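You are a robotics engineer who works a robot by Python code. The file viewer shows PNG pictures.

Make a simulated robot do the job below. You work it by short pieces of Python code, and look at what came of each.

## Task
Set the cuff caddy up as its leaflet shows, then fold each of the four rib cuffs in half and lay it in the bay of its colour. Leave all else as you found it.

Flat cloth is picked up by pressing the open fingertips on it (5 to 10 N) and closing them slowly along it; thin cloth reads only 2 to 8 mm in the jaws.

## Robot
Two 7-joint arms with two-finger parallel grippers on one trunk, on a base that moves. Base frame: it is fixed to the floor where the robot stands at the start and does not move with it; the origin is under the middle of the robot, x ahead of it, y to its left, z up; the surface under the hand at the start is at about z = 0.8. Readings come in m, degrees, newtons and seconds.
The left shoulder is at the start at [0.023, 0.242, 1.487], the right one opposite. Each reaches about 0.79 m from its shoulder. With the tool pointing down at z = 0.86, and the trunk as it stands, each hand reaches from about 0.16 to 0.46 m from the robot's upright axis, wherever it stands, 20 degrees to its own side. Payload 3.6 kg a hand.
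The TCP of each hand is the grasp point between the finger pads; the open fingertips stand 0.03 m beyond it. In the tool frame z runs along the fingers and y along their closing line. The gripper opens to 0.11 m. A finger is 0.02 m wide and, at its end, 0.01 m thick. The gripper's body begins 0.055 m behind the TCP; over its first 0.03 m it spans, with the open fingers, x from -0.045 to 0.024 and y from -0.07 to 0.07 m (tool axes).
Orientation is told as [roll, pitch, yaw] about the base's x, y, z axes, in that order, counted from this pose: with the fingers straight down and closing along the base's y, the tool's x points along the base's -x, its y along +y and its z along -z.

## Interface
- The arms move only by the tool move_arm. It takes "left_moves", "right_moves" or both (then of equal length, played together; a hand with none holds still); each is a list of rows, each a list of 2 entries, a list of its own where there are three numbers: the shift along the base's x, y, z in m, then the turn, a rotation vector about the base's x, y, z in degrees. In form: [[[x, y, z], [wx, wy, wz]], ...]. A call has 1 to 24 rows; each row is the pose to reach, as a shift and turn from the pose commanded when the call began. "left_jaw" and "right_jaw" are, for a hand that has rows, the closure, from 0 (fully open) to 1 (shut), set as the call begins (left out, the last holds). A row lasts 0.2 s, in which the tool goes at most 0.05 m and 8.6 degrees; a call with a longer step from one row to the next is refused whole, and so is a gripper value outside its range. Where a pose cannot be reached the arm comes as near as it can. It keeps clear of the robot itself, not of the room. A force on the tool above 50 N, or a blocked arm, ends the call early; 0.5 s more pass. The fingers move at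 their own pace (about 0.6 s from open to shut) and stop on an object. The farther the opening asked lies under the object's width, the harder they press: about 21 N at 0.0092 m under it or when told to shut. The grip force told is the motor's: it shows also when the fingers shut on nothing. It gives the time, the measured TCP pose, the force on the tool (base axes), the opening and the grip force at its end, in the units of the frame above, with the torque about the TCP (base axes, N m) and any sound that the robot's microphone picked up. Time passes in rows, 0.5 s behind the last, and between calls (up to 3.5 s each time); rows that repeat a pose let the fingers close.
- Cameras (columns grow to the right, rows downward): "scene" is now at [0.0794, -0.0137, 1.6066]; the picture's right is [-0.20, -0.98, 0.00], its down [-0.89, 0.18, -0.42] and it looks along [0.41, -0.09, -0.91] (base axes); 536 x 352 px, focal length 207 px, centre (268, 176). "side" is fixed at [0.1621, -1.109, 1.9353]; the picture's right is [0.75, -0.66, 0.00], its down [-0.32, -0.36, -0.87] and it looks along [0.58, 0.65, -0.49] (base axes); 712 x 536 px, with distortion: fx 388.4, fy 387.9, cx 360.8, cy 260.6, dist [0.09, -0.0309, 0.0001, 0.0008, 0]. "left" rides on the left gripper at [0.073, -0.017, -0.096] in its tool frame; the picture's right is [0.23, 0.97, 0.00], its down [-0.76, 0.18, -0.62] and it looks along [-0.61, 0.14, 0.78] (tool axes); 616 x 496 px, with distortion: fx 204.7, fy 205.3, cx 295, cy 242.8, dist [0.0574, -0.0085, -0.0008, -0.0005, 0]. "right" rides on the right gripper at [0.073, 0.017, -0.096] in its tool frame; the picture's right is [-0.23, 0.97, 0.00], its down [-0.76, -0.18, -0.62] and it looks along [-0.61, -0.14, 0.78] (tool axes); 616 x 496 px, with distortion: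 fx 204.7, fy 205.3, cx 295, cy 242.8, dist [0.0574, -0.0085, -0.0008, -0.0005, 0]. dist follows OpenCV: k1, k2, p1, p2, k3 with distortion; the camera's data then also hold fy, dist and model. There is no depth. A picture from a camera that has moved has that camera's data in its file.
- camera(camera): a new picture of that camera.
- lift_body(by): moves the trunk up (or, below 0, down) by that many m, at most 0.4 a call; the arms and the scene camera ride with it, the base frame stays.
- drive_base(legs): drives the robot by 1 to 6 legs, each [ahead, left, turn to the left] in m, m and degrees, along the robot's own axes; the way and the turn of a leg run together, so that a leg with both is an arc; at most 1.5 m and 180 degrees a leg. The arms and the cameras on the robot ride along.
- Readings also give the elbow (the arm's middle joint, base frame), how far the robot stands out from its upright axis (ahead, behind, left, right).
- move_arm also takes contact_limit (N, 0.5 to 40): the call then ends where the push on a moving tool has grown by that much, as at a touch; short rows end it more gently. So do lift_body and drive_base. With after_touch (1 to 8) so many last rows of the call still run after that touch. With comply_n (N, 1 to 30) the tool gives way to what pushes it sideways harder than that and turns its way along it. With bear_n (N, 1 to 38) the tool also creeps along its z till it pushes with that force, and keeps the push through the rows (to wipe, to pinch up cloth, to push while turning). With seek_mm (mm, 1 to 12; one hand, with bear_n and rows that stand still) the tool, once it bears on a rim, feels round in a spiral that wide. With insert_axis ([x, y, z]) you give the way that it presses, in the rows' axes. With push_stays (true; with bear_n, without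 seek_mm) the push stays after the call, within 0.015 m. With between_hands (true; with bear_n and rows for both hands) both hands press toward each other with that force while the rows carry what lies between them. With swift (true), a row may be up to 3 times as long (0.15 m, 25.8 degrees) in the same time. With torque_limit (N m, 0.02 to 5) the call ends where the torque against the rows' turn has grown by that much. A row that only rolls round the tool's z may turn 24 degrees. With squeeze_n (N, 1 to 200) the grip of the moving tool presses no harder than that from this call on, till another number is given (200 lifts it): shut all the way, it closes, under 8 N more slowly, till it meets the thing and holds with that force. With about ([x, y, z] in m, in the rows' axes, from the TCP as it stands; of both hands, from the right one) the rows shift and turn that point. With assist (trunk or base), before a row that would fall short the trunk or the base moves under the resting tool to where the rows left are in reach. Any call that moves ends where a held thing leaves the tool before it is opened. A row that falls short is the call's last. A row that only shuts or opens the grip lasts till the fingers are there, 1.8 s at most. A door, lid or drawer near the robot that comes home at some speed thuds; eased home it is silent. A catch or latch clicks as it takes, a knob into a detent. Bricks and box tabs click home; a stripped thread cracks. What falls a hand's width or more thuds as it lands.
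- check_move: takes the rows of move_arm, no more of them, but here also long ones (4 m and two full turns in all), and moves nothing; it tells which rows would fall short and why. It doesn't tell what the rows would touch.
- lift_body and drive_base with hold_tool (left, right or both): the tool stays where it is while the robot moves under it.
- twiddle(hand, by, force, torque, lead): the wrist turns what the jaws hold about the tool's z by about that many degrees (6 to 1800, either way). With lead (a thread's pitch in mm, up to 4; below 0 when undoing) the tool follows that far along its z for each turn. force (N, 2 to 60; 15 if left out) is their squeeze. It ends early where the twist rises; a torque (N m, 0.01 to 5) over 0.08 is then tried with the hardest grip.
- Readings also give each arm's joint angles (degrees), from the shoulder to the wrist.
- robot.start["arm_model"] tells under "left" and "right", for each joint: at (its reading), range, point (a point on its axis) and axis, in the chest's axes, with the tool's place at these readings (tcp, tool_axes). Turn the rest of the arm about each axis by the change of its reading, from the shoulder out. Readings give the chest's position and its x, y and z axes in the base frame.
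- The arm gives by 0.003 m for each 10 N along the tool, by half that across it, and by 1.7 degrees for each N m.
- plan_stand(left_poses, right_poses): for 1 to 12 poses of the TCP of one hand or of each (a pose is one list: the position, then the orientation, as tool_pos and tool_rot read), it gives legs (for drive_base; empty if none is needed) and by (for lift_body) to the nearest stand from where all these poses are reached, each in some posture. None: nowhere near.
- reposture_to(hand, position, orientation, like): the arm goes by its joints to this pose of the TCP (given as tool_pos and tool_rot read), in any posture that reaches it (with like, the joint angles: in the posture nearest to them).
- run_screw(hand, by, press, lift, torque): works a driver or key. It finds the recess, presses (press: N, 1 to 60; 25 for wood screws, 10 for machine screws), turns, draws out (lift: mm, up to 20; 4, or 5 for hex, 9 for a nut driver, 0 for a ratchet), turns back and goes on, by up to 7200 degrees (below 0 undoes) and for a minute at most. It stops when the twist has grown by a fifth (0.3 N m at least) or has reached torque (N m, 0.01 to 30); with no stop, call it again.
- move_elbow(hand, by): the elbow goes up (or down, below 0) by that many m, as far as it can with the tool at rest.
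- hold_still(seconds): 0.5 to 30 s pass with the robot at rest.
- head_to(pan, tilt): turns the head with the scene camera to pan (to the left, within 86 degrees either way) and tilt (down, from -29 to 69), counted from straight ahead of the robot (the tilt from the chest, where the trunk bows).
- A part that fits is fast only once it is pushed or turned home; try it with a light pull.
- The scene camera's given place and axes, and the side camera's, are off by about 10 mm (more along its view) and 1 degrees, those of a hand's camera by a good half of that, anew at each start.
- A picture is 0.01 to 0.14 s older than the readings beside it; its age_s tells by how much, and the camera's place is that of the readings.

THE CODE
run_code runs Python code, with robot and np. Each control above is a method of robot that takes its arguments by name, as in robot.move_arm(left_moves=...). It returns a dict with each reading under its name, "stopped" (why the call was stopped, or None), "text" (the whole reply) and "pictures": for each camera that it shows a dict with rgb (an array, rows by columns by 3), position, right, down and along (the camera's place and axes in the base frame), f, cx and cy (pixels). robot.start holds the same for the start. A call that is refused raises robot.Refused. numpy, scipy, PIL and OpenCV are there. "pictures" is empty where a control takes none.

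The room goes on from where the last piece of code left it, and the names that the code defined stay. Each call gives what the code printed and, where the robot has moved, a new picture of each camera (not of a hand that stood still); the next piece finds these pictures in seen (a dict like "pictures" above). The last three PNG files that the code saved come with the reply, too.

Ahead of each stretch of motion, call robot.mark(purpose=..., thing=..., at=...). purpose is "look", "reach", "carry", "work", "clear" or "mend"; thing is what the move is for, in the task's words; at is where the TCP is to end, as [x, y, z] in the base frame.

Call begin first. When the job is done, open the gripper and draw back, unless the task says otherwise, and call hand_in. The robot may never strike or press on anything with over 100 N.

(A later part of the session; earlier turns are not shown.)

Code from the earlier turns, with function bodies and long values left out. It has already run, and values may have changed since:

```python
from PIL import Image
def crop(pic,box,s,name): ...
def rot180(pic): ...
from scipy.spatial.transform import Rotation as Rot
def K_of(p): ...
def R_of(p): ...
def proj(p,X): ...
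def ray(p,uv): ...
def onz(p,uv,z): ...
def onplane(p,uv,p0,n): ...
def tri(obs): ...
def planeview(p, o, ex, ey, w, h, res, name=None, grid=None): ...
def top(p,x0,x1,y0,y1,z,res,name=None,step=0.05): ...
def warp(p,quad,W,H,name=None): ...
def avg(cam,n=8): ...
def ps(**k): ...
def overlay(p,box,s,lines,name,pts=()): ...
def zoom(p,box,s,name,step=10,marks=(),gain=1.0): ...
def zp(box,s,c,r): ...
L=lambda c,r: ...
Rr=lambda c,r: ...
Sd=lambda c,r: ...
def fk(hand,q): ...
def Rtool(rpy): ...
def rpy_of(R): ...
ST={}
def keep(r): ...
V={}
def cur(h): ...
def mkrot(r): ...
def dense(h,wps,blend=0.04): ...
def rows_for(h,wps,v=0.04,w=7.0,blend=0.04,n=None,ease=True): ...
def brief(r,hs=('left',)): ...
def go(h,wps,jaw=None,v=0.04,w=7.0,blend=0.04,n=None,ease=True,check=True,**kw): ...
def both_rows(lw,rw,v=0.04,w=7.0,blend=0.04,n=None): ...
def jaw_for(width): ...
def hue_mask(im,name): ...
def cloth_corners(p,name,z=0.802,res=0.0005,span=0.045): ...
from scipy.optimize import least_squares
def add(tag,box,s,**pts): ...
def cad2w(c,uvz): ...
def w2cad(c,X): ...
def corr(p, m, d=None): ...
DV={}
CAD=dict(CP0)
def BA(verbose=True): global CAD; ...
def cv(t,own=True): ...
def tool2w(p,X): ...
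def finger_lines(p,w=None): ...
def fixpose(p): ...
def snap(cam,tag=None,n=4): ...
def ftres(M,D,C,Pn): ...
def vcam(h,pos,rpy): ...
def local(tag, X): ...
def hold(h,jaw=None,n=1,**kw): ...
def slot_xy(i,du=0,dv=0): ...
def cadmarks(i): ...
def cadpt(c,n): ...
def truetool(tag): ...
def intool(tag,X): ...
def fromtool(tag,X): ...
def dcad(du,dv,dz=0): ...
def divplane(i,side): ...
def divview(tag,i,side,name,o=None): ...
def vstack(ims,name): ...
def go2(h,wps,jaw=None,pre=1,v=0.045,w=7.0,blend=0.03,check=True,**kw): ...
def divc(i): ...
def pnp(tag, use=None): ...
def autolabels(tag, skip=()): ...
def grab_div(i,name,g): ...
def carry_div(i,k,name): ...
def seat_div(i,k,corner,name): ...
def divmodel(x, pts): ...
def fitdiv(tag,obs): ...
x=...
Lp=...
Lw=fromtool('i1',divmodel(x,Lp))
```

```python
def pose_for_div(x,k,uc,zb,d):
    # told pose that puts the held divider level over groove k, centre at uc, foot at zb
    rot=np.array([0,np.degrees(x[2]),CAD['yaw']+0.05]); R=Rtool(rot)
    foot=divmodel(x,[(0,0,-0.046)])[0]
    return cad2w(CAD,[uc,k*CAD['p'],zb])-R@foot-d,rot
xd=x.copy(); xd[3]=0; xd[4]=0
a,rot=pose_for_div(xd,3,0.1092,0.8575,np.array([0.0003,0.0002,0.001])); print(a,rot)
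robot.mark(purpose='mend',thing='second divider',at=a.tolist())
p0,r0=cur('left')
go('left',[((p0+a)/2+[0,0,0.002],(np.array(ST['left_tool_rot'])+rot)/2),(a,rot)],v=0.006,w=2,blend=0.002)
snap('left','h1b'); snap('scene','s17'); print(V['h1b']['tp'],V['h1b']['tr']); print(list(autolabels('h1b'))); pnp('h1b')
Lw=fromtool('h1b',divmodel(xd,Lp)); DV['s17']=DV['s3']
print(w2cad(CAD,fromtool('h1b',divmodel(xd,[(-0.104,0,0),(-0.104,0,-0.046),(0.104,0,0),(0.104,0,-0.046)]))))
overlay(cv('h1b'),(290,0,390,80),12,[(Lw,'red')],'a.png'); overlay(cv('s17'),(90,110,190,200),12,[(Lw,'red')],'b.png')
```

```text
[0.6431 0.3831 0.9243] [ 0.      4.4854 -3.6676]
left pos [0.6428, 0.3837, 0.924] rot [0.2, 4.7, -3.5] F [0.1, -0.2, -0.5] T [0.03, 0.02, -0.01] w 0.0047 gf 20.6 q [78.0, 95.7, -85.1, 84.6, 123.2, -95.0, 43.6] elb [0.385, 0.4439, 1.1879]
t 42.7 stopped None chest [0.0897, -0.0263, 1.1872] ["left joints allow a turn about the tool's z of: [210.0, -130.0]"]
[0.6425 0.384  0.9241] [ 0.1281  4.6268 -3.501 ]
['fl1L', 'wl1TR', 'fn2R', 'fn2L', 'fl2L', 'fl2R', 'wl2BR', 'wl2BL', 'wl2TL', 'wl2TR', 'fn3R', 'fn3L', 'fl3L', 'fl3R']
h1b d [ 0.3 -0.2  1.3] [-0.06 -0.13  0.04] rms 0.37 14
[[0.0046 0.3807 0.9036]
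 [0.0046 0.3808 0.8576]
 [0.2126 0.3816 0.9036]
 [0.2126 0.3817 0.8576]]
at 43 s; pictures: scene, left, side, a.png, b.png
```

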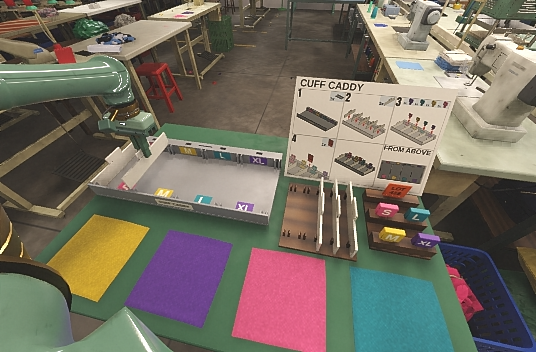

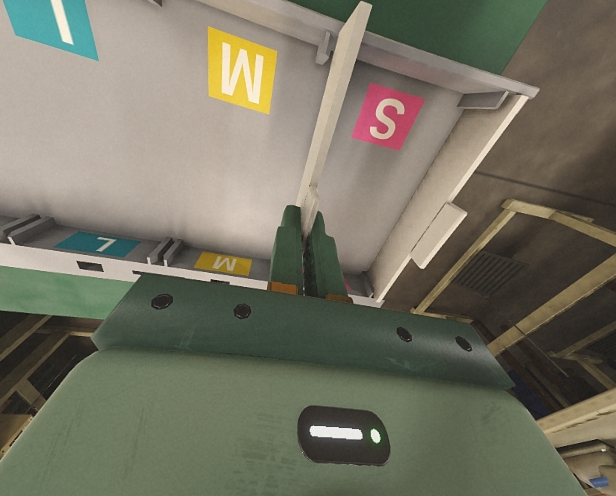

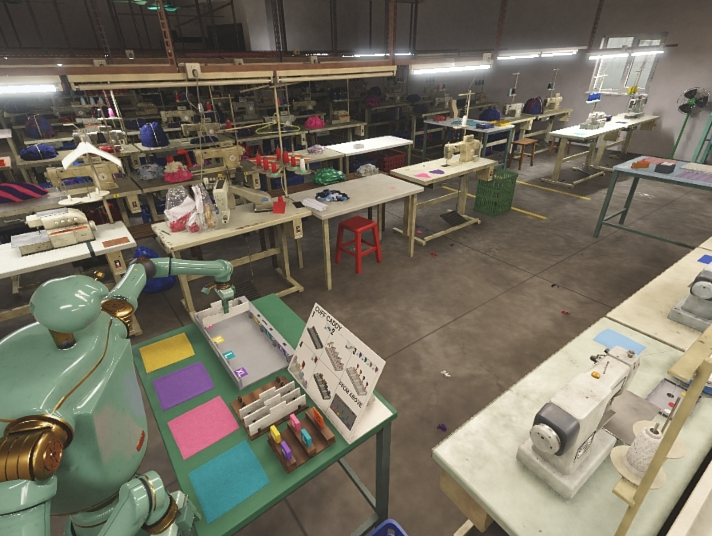

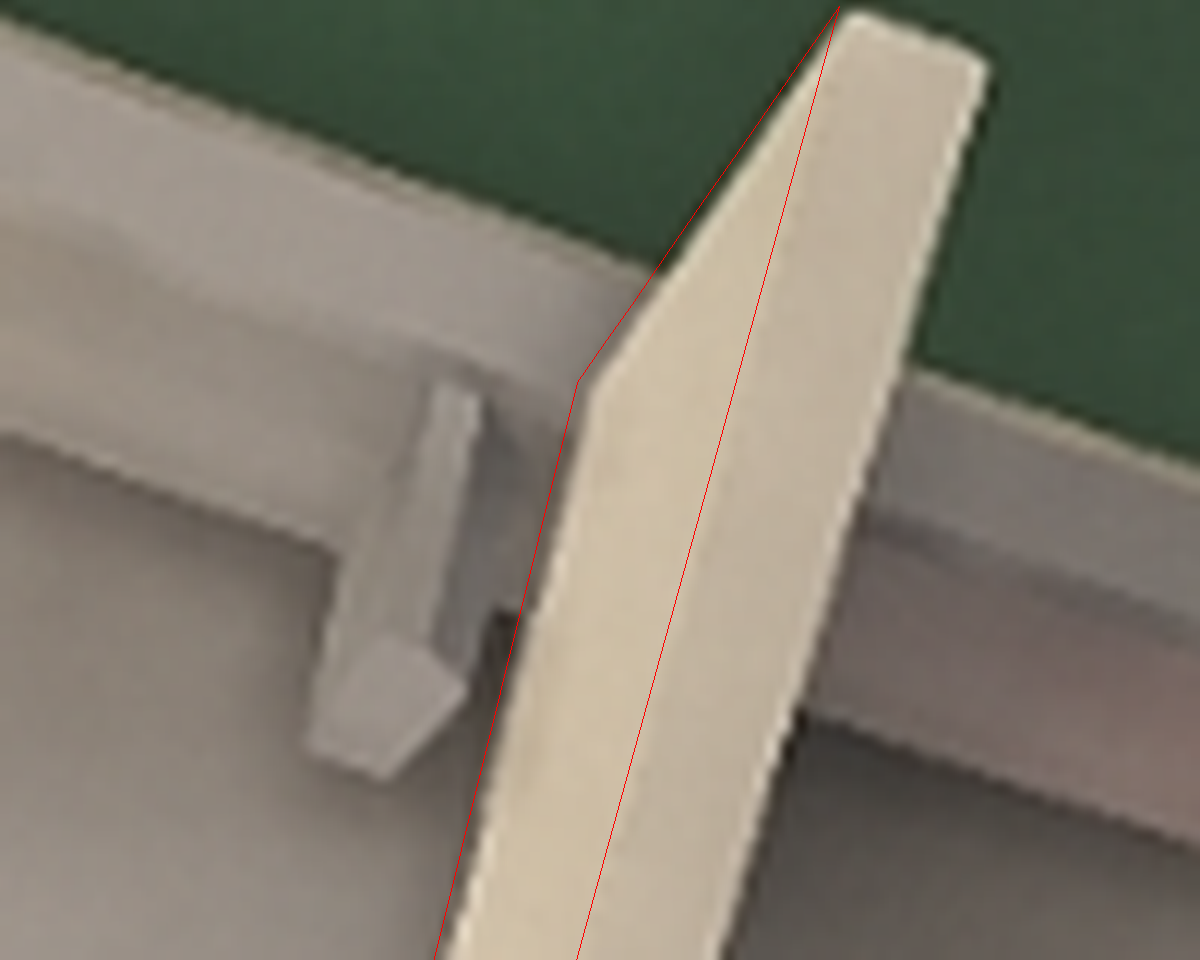

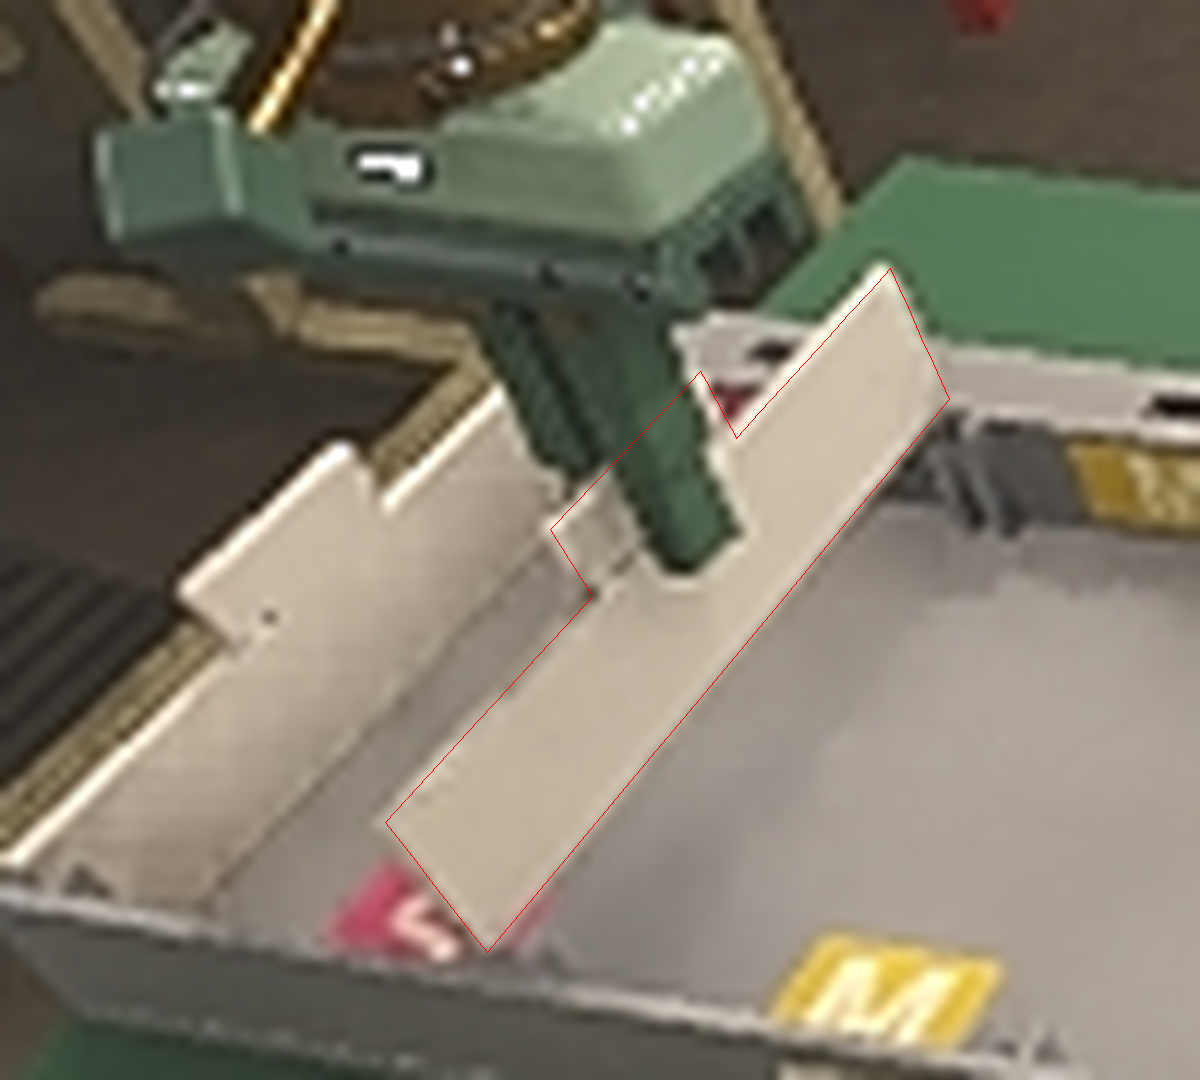

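```python
def inhand_shift(t1,t2,box=(340,0,380,40)):
    # shift of the held thing's outline between two pictures (bright part only)
    a=V[t1]['rgb'][box[1]:box[3],box[0]:box[2],0].astype(np.float32); b=V[t2]['rgb'][box[1]:box[3],box[0]:box[2],0].astype(np.float32)
    return (a>175).sum(),(b>175).sum()
robot.mark(purpose='carry',thing='second divider',at=[0.643,0.3835,0.879])
d=dcad(0.0003,-0.0004)
r=keep(robot.move_arm(left_moves=[[[d[0],d[1],-0.003],[0,0,0]],[[d[0],d[1],-0.006],[0,0,0]],[[d[0],d[1],-0.009],[0,0,0]]],contact_limit=5)); brief(r)
snap('left','h1c'); print(V['h1c']['tp'],V['h1c']['tr'])
ims=[zoom(V[t],(310,0,390,80),8,'a.png') for t in ('h1b','h1c')]
Image.fromarray(np.hstack([np.array(i) for i in ims])).save('a.png')
```

```text
left pos [0.6431, 0.3838, 0.915] rot [0.2, 4.6, -3.4] F [1.3, -0.2, -0.4] T [0.01, -0.03, 0.01] w 0.0047 gf 20.8 q [77.2, 95.3, -85.9, 84.2, 122.5, -92.7, 42.6] elb [0.3872, 0.443, 1.186]
t 43.7 stopped None chest [0.0898, -0.0263, 1.1872] ["left joints allow a turn about the tool's z of: [210.0, -130.0]"]
[0.6429 0.3839 0.9148] [ 0.1345  4.5298 -3.4695]
at 44 s; pictures: scene, left, side, a.png
```

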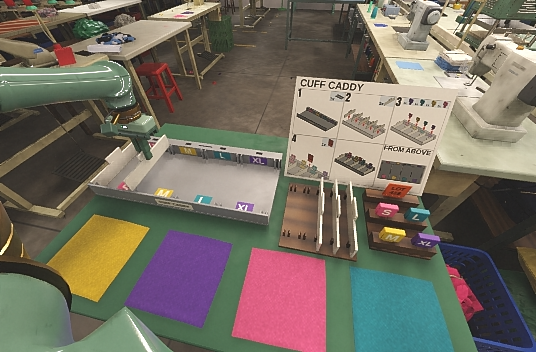

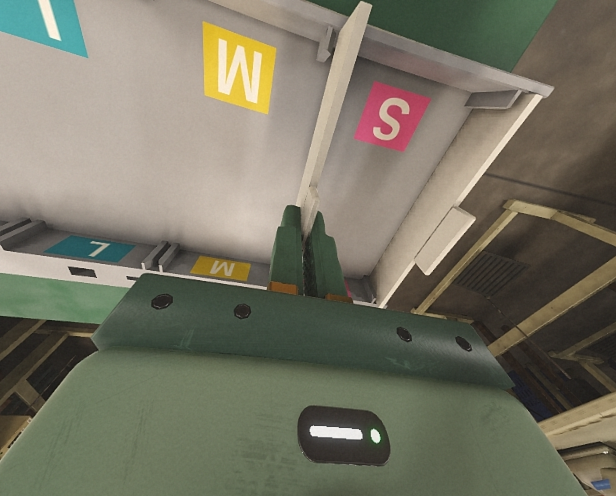

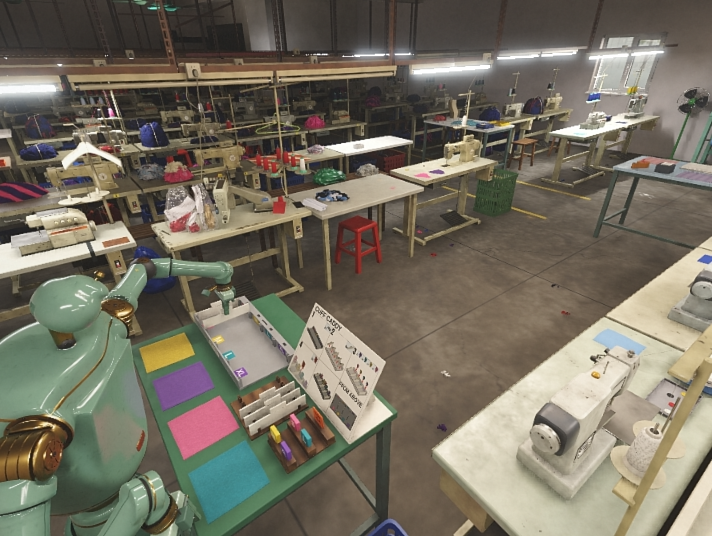

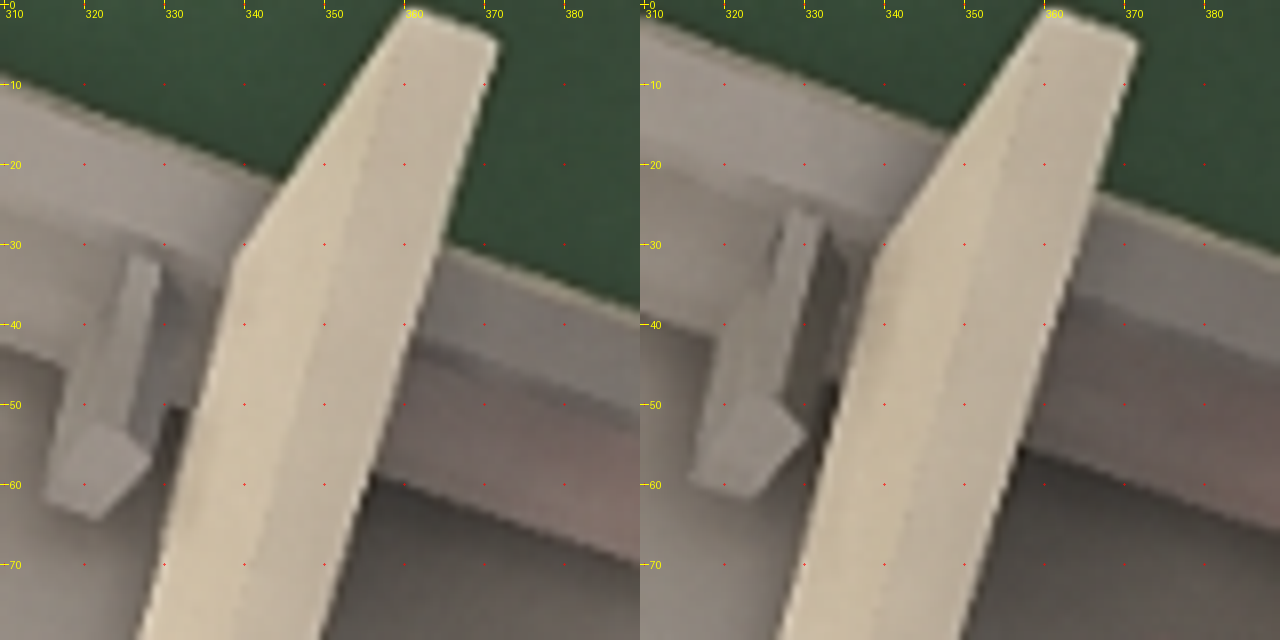

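```python
def down_home(lim=10,dz=0.045):
    rows=[[[0,0,-z],[0,0,0]] for z in np.arange(0.009,dz+1e-6,0.009)]
    r=keep(robot.move_arm(left_moves=rows,contact_limit=lim)); brief(r); return r
r=down_home()
snap('left','i1b'); print(V['i1b']['tp'],V['i1b']['tr'])
```

```text
left pos [0.6439, 0.3831, 0.8796] rot [0.0, 4.8, -3.4] F [2.9, -1.5, -0.2] T [-0.06, -0.04, -0.03] w 0.0047 gf 21.1 q [73.8, 92.8, -88.8, 81.5, 120.9, -85.1, 38.7] elb [0.3971, 0.4369, 1.179]
t 46.1 stopped stopped in row 5 (left hand): the force on the tool changed by as much as was asked; the commanded pose now lies on the row's line, as far along as the tool got chest [0.0901, -0.0266, 1.1872] ["left joints allow a turn about the tool's z of: [210.0, -130.0]", "stopped in row 5 (left hand): the force on the tool changed by as much as was asked; the commanded pose now lies on the row's line, as far along as the tool got"]
[0.6435 0.3836 0.8795] [-0.0236  4.7876 -3.4832]
at 46 s; pictures: scene, left, side
```

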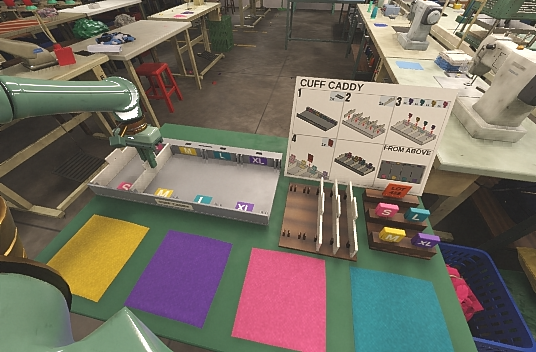

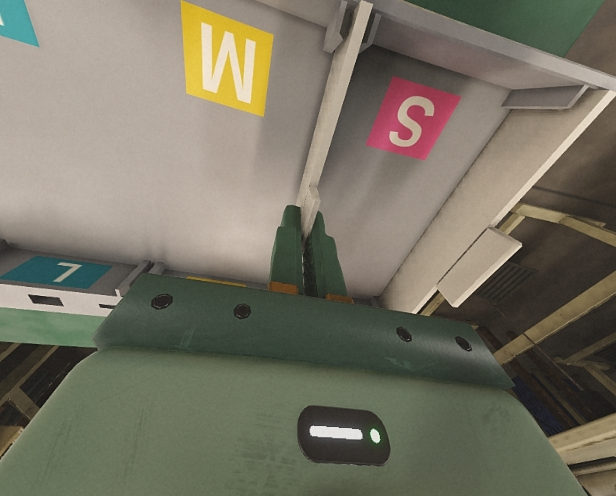

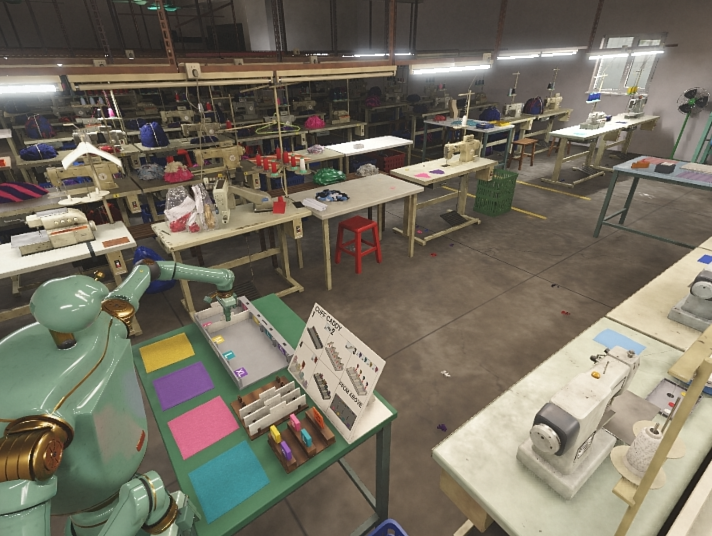

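```python
def fetch_div(i,name):
    c=divc(i); p0,_=cur('left'); g=[c[0],c[1]-0.0005,0.8777]
    robot.mark(purpose='reach',thing=name,at=list(map(float,g)))
    go2('left',[([p0[0],p0[1],0.94],None),([g[0],g[1],0.94],[0,0,-3.62]),(g,None)],jaw=jaw_for(0.028),blend=0.025,v=0.043)
    print('target',g)
    assert np.linalg.norm(np.array(ST['left_tool_pos'])-g)<0.003
    hold('left',1.0); t='g%d'%i; snap('left',t); print(V[t]['tp'],V[t]['tr'],'divider centre',divc(i))
    assert 0.003<ST['left_gripper_width']<0.007
def carry_div(i,k,name):
    s=slot_xy(k); p0,_=cur('left'); gr=V['g%d'%i]['tr']
    off=V['g%d'%i]['tp'][:2]+[0,0.0006]-divc(i)[:2]; s=s+[off[0]-0.0004,-0.0002]
    robot.mark(purpose='carry',thing=name,at=[s[0],s[1],0.88])
    go('left',[([p0[0],p0[1],0.946],None),([s[0],s[1],0.946],[0,gr[1],-3.67]),([s[0],s[1],0.927],None)],blend=0.02,v=0.043)
    t='h%d'%i; snap('left',t); print(V[t]['tp'],V[t]['tr']); print(list(autolabels(t))); pnp(t)
    overlay(cv(t),(0,0,616,330),2.3,[],'a.png',cadmarks(k))
    zoom(V[t],(290,0,390,70),12,'b.png')
fetch_div(2,'third divider'); carry_div(2,2,'third divider')
```

```text
left pos [0.5542, -0.1383, 0.8773] rot [0.3, 0.2, -3.9] F [-0.1, 0.2, 0.1] T [-0.02, 0.0, 0.0] w 0.0276 gf 0.0 q [80.8, 29.7, -86.2, 89.8, 107.0, -102.9, 118.6] elb [0.529, 0.1474, 1.101]
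t 50.2 stopped None chest [0.0894, -0.0266, 1.1877] ["left joints allow a turn about the tool's z of: [300.0, -60.0]"]
target [np.float64(0.5551106327222636), np.float64(-0.13776170741228866), 0.8777]
left pos [0.5545, -0.1379, 0.8776] rot [0.4, -0.3, -3.8] F [0.1, -0.2, 0.4] T [0.05, -0.02, 0.01] w 0.0047 gf 20.9 q [80.9, 29.8, -86.3, 90.1, 106.6, -103.0, 119.0] elb [0.5291, 0.1481, 1.1009]
t 50.7 stopped None chest [0.0894, -0.0265, 1.1877] ['left_mean force: [-0.07, -0.41, 0.31]', 'right_mean force: [-0.15, -0.13, 0.14]', "left joints allow a turn about the tool's z of: [300.0, -60.0]"]
[ 0.5545 -0.1378  0.8775] [ 0.3197 -0.279  -3.8809] divider centre [ 0.5551 -0.1373  0.8553]
left pos [0.6342, 0.2567, 0.9264] rot [0.0, 0.1, -3.5] F [-0.1, -0.5, -0.4] T [0.07, 0.0, -0.01] w 0.0047 gf 21.0 q [76.5, 90.1, -80.5, 102.8, 115.1, -93.1, 67.6] elb [0.409, 0.4279, 1.1792]
t 53.8 stopped None chest [0.0894, -0.0263, 1.1877] ["left joints allow a turn about the tool's z of: [240.0, -100.0]"]
[0.634  0.2568 0.9266] [-0.0289  0.0386 -3.5176]
['fn1R', 'fn1L', 'fl1L', 'fl1R', 'fn2R', 'fn2L', 'fl2L', 'fl2R', 'fn3L', 'fl3L', 'wl3BR', 'wl3BL', 'wl3TL', 'wl3TR']
h2 d [0.3 0.1 1.3] [-0.23  0.13 -0.04] rms 0.4 14
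at 54 s; pictures: scene, left, side, a.png, b.png
```

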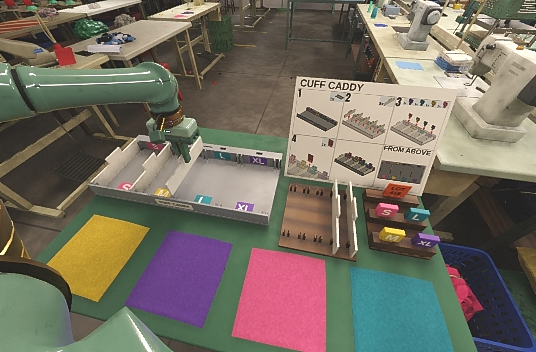

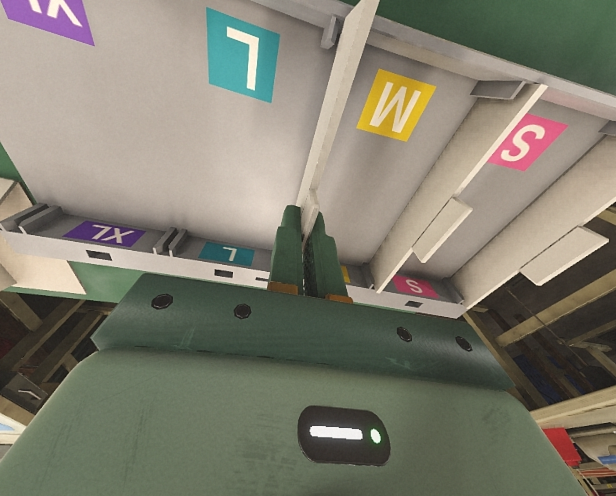

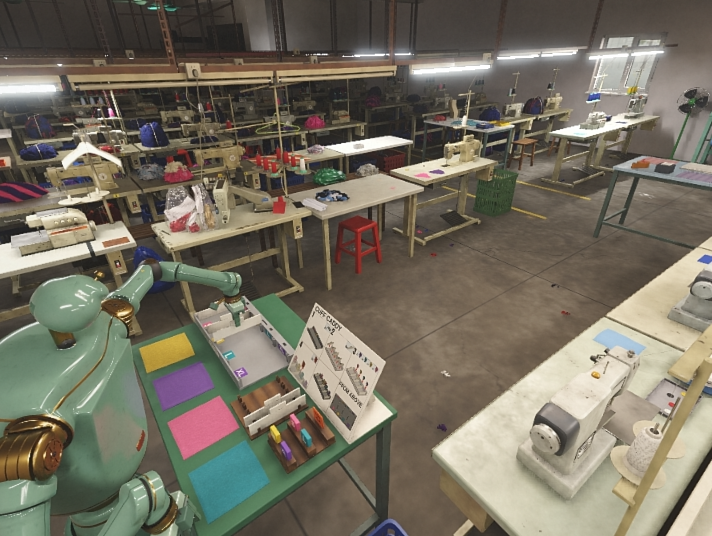

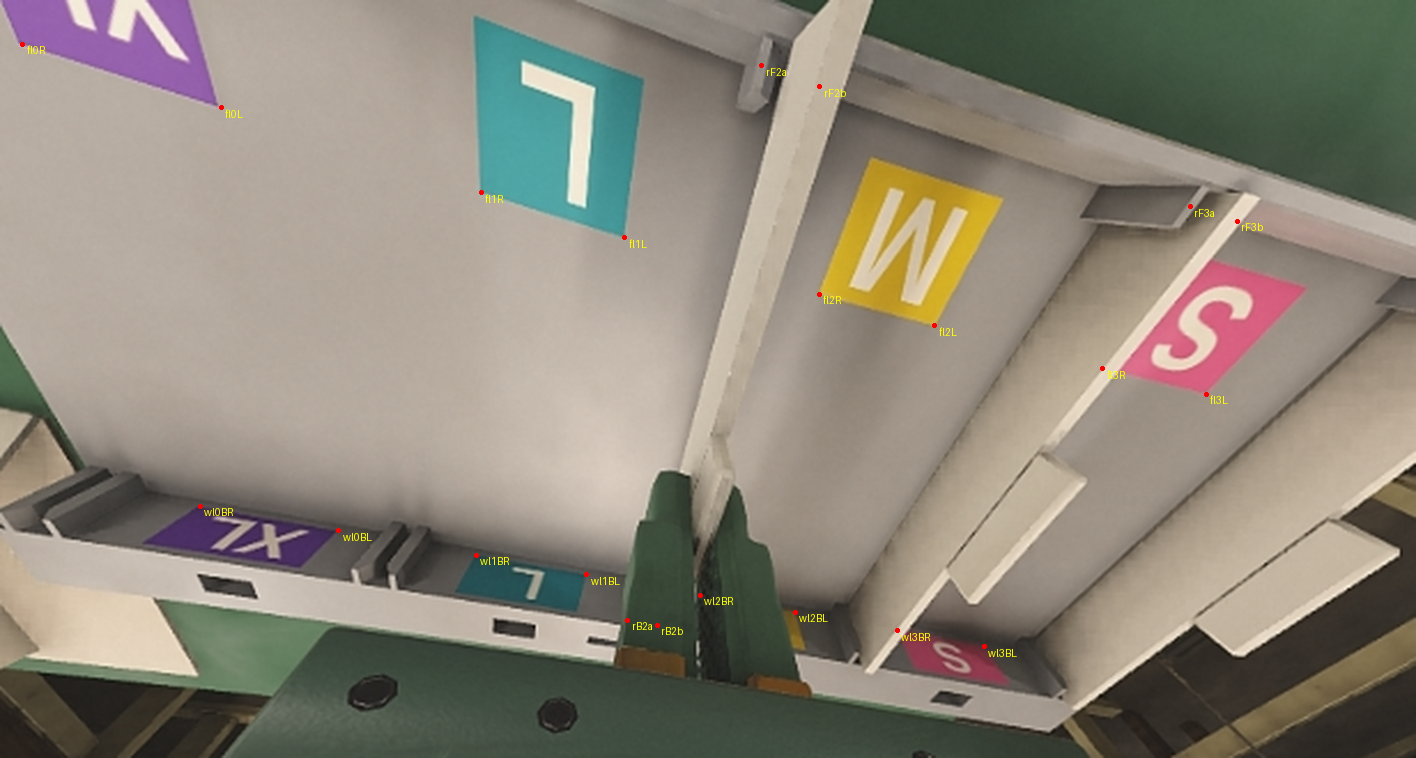

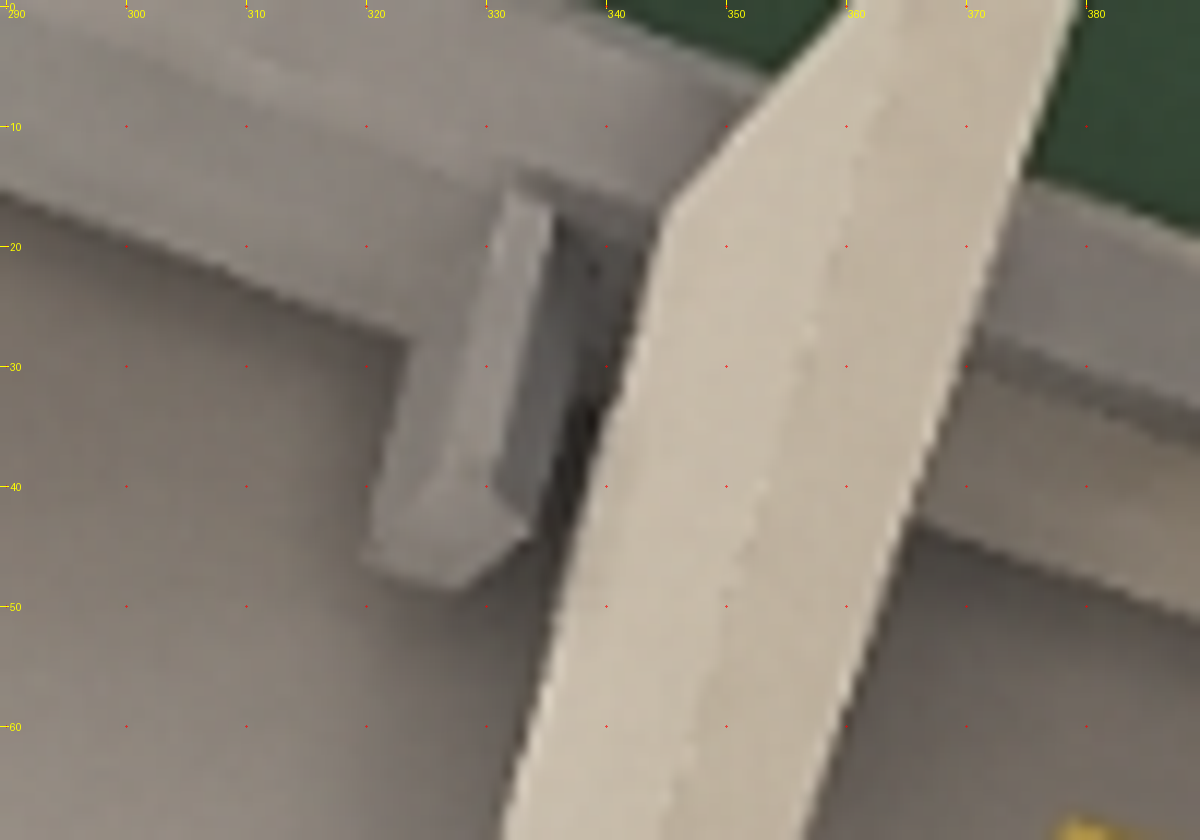

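```python
def outline(t,box=(335,0,385,120)):
    # column of the held divider's right-hand edge and row of its near corner edge, as a check on slip
    a=V[t]['rgb'][box[1]:box[3],box[0]:box[2]].astype(float); g=a[...,0]
    out=[]
    for row in (3,6,9):
        d=np.diff(g[row-box[1]]); seg=d[8:30]; k=np.argmax(seg); w=np.clip(seg[max(k-1,0):k+2],0,None); out.append((w*np.arange(max(k-1,0),max(k-1,0)+len(w))).sum()/w.sum()+8+box[0])
    return np.array(out)
def enter_div(i,k,corner,name,ut=0.0056):
    t='h%d'%i; q=cv(t); tt,R=truetool(t)
    c=w2cad(CAD,onplane(q,corner,tt+R[:,2]*0.067,R[:,2])[0]); mid=w2cad(CAD,tt+R@[0,0,0.06])
    du=ut-c[0]; dv=k*CAD['p']-mid[1]; dz=0.8485-c[2]; print('corner',c,'du,dv,dz',du,dv,dz)
    assert abs(du)<0.003 and abs(dv)<0.003
    d=dcad(du,dv); a=V[t]['tp']+d
    robot.mark(purpose='carry',thing=name,at=[a[0],a[1],0.879])
    r=keep(robot.move_arm(left_moves=[[[d[0],d[1],dz*f],[0,0,0]] for f in (0.25,0.6,1.0)],contact_limit=5)); brief(r)
    snap('left',t+'c'); o1,o2=outline(t),outline(t+'c'); print(o1,o2)
    ims=[zoom(V[u],(310,0,390,80),8,'a.png') for u in (t,t+'c')]
    Image.fromarray(np.hstack([np.array(i) for i in ims])).save('a.png')
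    return r['stopped'] is None and np.abs(np.median(o1-o2))<0.8
ok=enter_div(2,2,zp((290,0),12,668,208),'third divider'); print(ok)
if ok: down_home(); snap('left','i2')
```

```text
corner [0.0051 0.2514 0.8612] du,dv,dz 0.0005181023387480681 0.00011544099472460267 -0.01274018766883156
left pos [0.6339, 0.2566, 0.9142] rot [0.0, 0.1, -3.5] F [0.1, -0.1, -0.4] T [0.0, 0.03, 0.0] w 0.0047 gf 21.0 q [75.2, 89.6, -81.3, 102.3, 113.5, -90.5, 66.7] elb [0.411, 0.427, 1.1768]
t 54.9 stopped None chest [0.0894, -0.0263, 1.1877] ["left joints allow a turn about the tool's z of: [230.0, -100.0]"]
[356.8974 354.3714 351.5464] [356.7368 354.1702 351.5728]
True
left pos [0.6342, 0.2567, 0.8795] rot [0.1, -0.3, -3.4] F [0.1, -0.1, 2.1] T [-0.01, -0.16, 0.0] w 0.0047 gf 21.0 q [71.4, 87.7, -83.3, 100.3, 108.9, -83.1, 64.2] elb [0.4171, 0.4219, 1.169]
t 57.3 stopped stopped in row 5 (left hand): the force on the tool changed by as much as was asked; the commanded pose now lies on the row's line, as far along as the tool got chest [0.0891, -0.0265, 1.1877] ["left joints allow a turn about the tool's z of: [230.0, -100.0]", "stopped in row 5 (left hand): the force on the tool changed by as much as was asked; the commanded pose now lies on the row's line, as far along as the tool got"]
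at 57 s; pictures: scene, left, side, a.png
```

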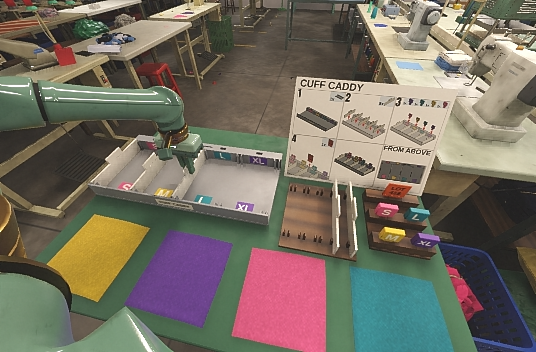

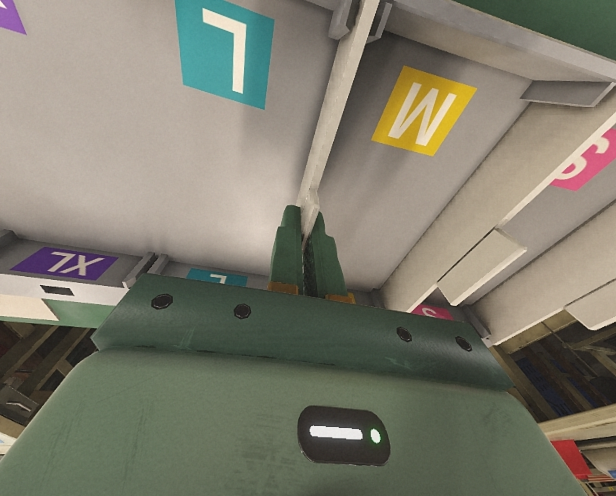

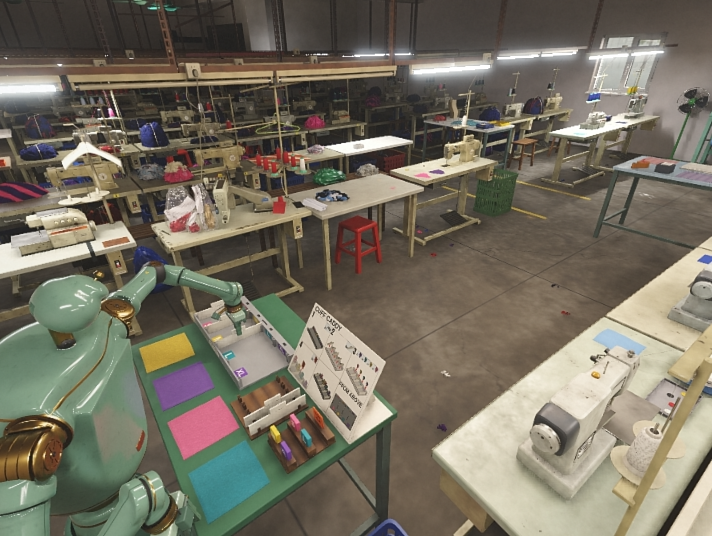

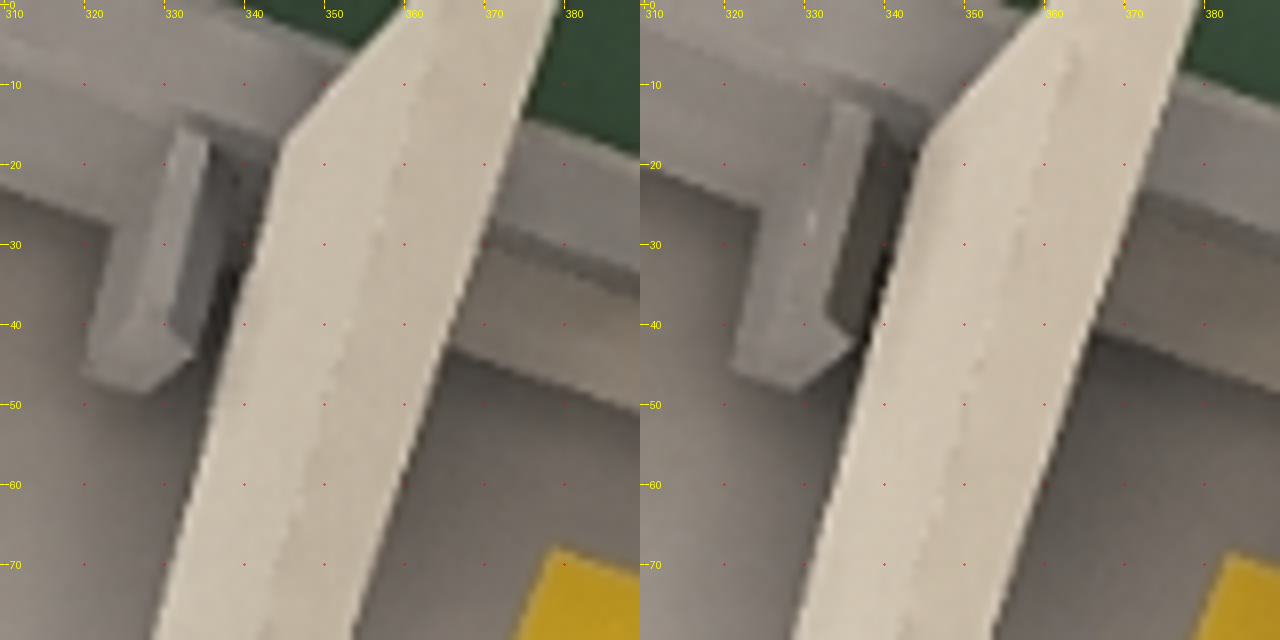

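```python
fetch_div(3,'fourth divider'); carry_div(3,1,'fourth divider')
```

```text
left pos [0.5522, -0.1787, 0.8768] rot [-0.1, 0.4, -3.8] F [-0.1, 0.2, 0.4] T [-0.02, 0.0, 0.0] w 0.0276 gf 0.1 q [81.2, 22.4, -85.9, 81.4, 107.1, -102.7, 117.5] elb [0.522, 0.1079, 1.099]
t 61.0 stopped None chest [0.0892, -0.0265, 1.1881] ["left joints allow a turn about the tool's z of: [290.0, -60.0]"]
target [np.float64(0.552360440886017), np.float64(-0.17771882708026407), 0.8777]
left pos [0.5525, -0.1779, 0.8771] rot [-0.1, 0.4, -3.8] F [0.2, 0.1, 0.3] T [0.0, 0.04, 0.01] w 0.0047 gf 21.2 q [81.3, 22.5, -85.9, 81.6, 107.2, -102.8, 117.6] elb [0.522, 0.1091, 1.0989]
t 61.5 stopped None chest [0.0893, -0.0265, 1.188] ['left_mean force: [0.21, 0.02, 0.3]', 'right_mean force: [0.15, -0.04, 0.36]', "left joints allow a turn about the tool's z of: [290.0, -60.0]"]
[ 0.5524 -0.1778  0.8771] [-0.121   0.3923 -3.8147] divider centre [ 0.5524 -0.1772  0.8552]
left pos [0.6262, 0.1297, 0.9263] rot [0.3, 0.4, -3.4] F [-0.1, -0.3, -0.4] T [0.04, -0.01, -0.01] w 0.0047 gf 20.8 q [78.0, 73.6, -78.4, 106.1, 114.0, -101.7, 90.7] elb [0.469, 0.3689, 1.151]
t 64.3 stopped None chest [0.0894, -0.0261, 1.1887] ["left joints allow a turn about the tool's z of: [260.0, -80.0]"]
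[0.6261 0.1299 0.9266] [ 0.2323  0.3521 -3.4256]
['fn0R', 'fn0L', 'fl0L', 'fl0R', 'fn1R', 'fn1L', 'fl1L', 'fl1R', 'fn2L', 'fl2L', 'wl2BR', 'wl2BL', 'wl2TL', 'wl2TR', 'wl3TL']
h3 d [-0.1  0.4  0.6] [-0.25  0.1  -0.11] rms 0.46 15
at 64 s; pictures: scene, left, side, a.png, b.png
```

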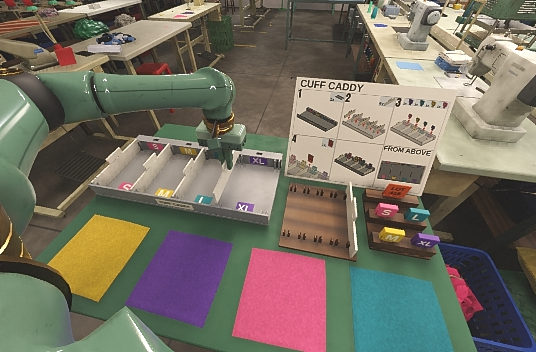

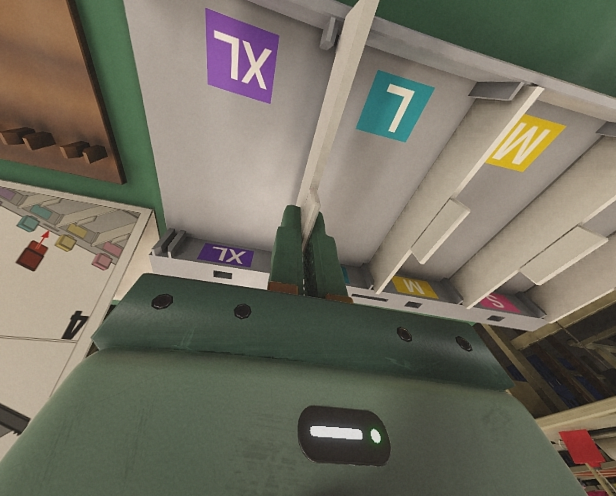

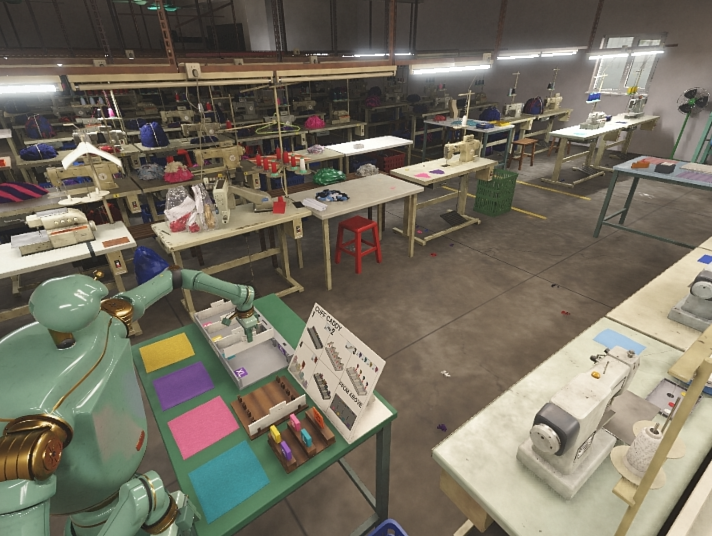

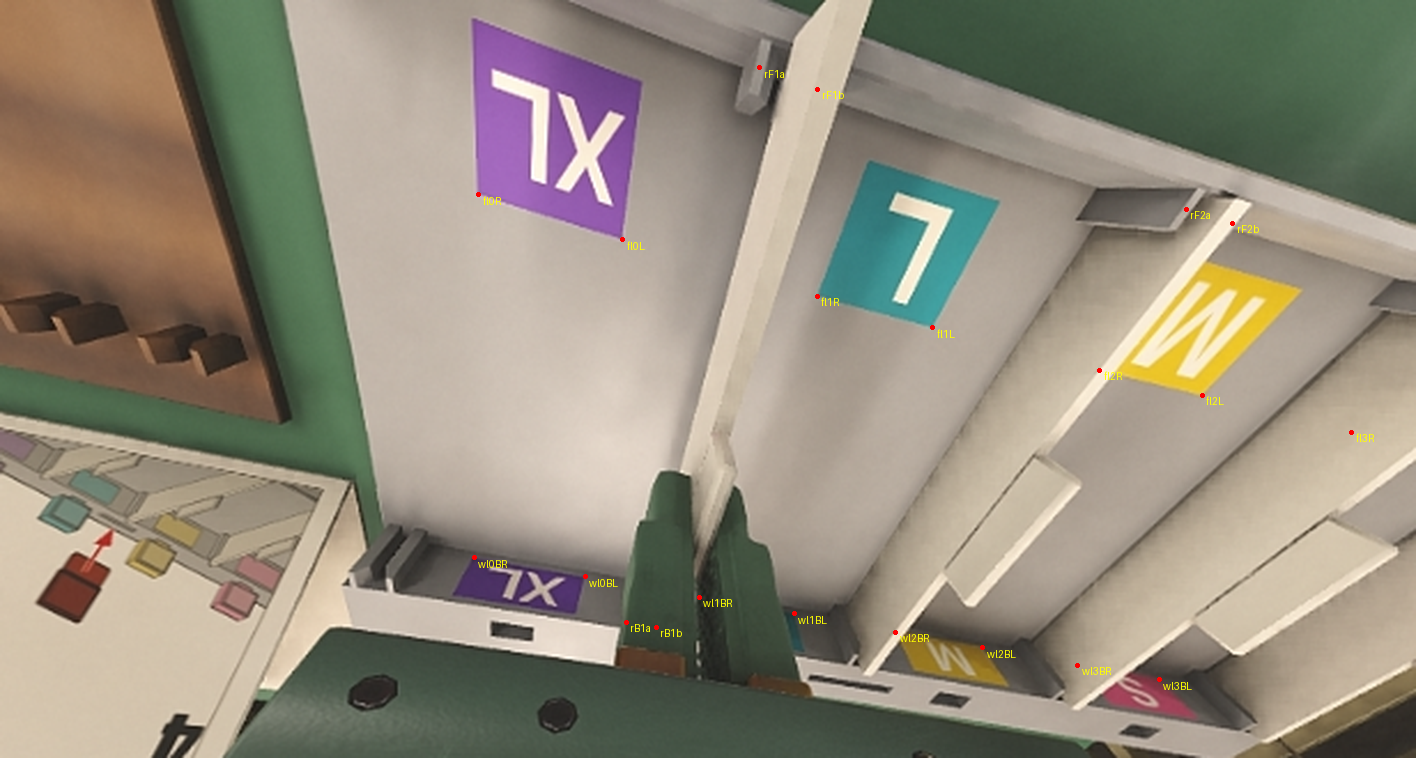

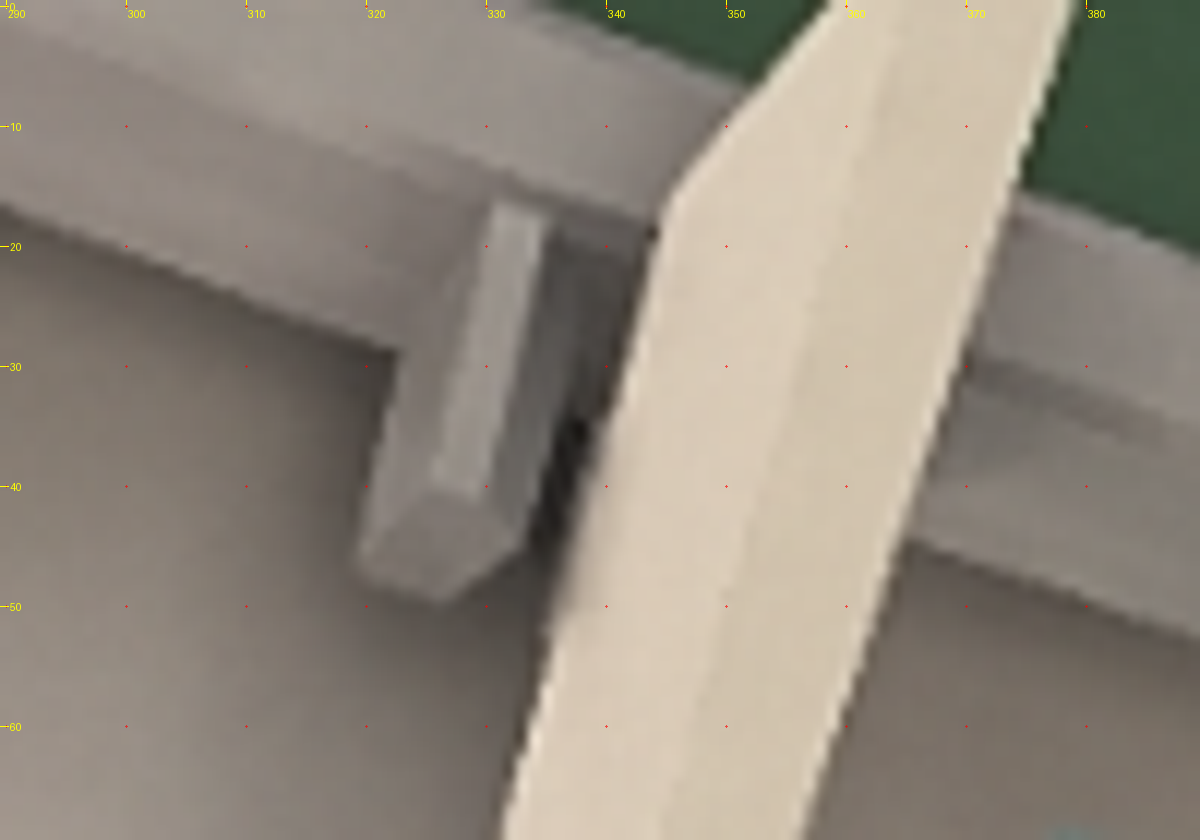

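```python
ok=enter_div(3,1,zp((290,0),12,670,197),'fourth divider',0.0054); print(ok)
if ok: down_home(); snap('left','i3')
```

```text
corner [0.0043 0.1247 0.8611] du,dv,dz 0.0010948639913940525 -0.00019110772388208908 -0.012585210844367145
left pos [0.6278, 0.1287, 0.9139] rot [0.3, 0.4, -3.4] F [0.1, -0.2, -0.6] T [0.03, 0.04, 0.0] w 0.0047 gf 20.8 q [76.5, 72.9, -78.7, 105.0, 112.2, -99.6, 89.4] elb [0.471, 0.367, 1.1471]
t 65.3 stopped None chest [0.0896, -0.0262, 1.1887] ["left joints allow a turn about the tool's z of: [260.0, -80.0]"]
[355.2781 352.9814 350.301 ] [355.3333 353.0968 350.2203]
True
left pos [0.6278, 0.1288, 0.8797] rot [0.2, 0.4, -3.4] F [0.2, 0.7, 2.2] T [0.04, 0.06, -0.02] w 0.0047 gf 21.0 q [72.3, 71.5, -79.4, 102.9, 107.1, -93.8, 86.7] elb [0.4721, 0.363, 1.1351]
t 67.7 stopped stopped in row 5 (left hand): the force on the tool changed by as much as was asked; the commanded pose now lies on the row's line, as far along as the tool got chest [0.0892, -0.0262, 1.1887] ["left joints allow a turn about the tool's z of: [260.0, -80.0]", "stopped in row 5 (left hand): the force on the tool changed by as much as was asked; the commanded pose now lies on the row's line, as far along as the tool got"]
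at 68 s; pictures: scene, left, side, a.png
```

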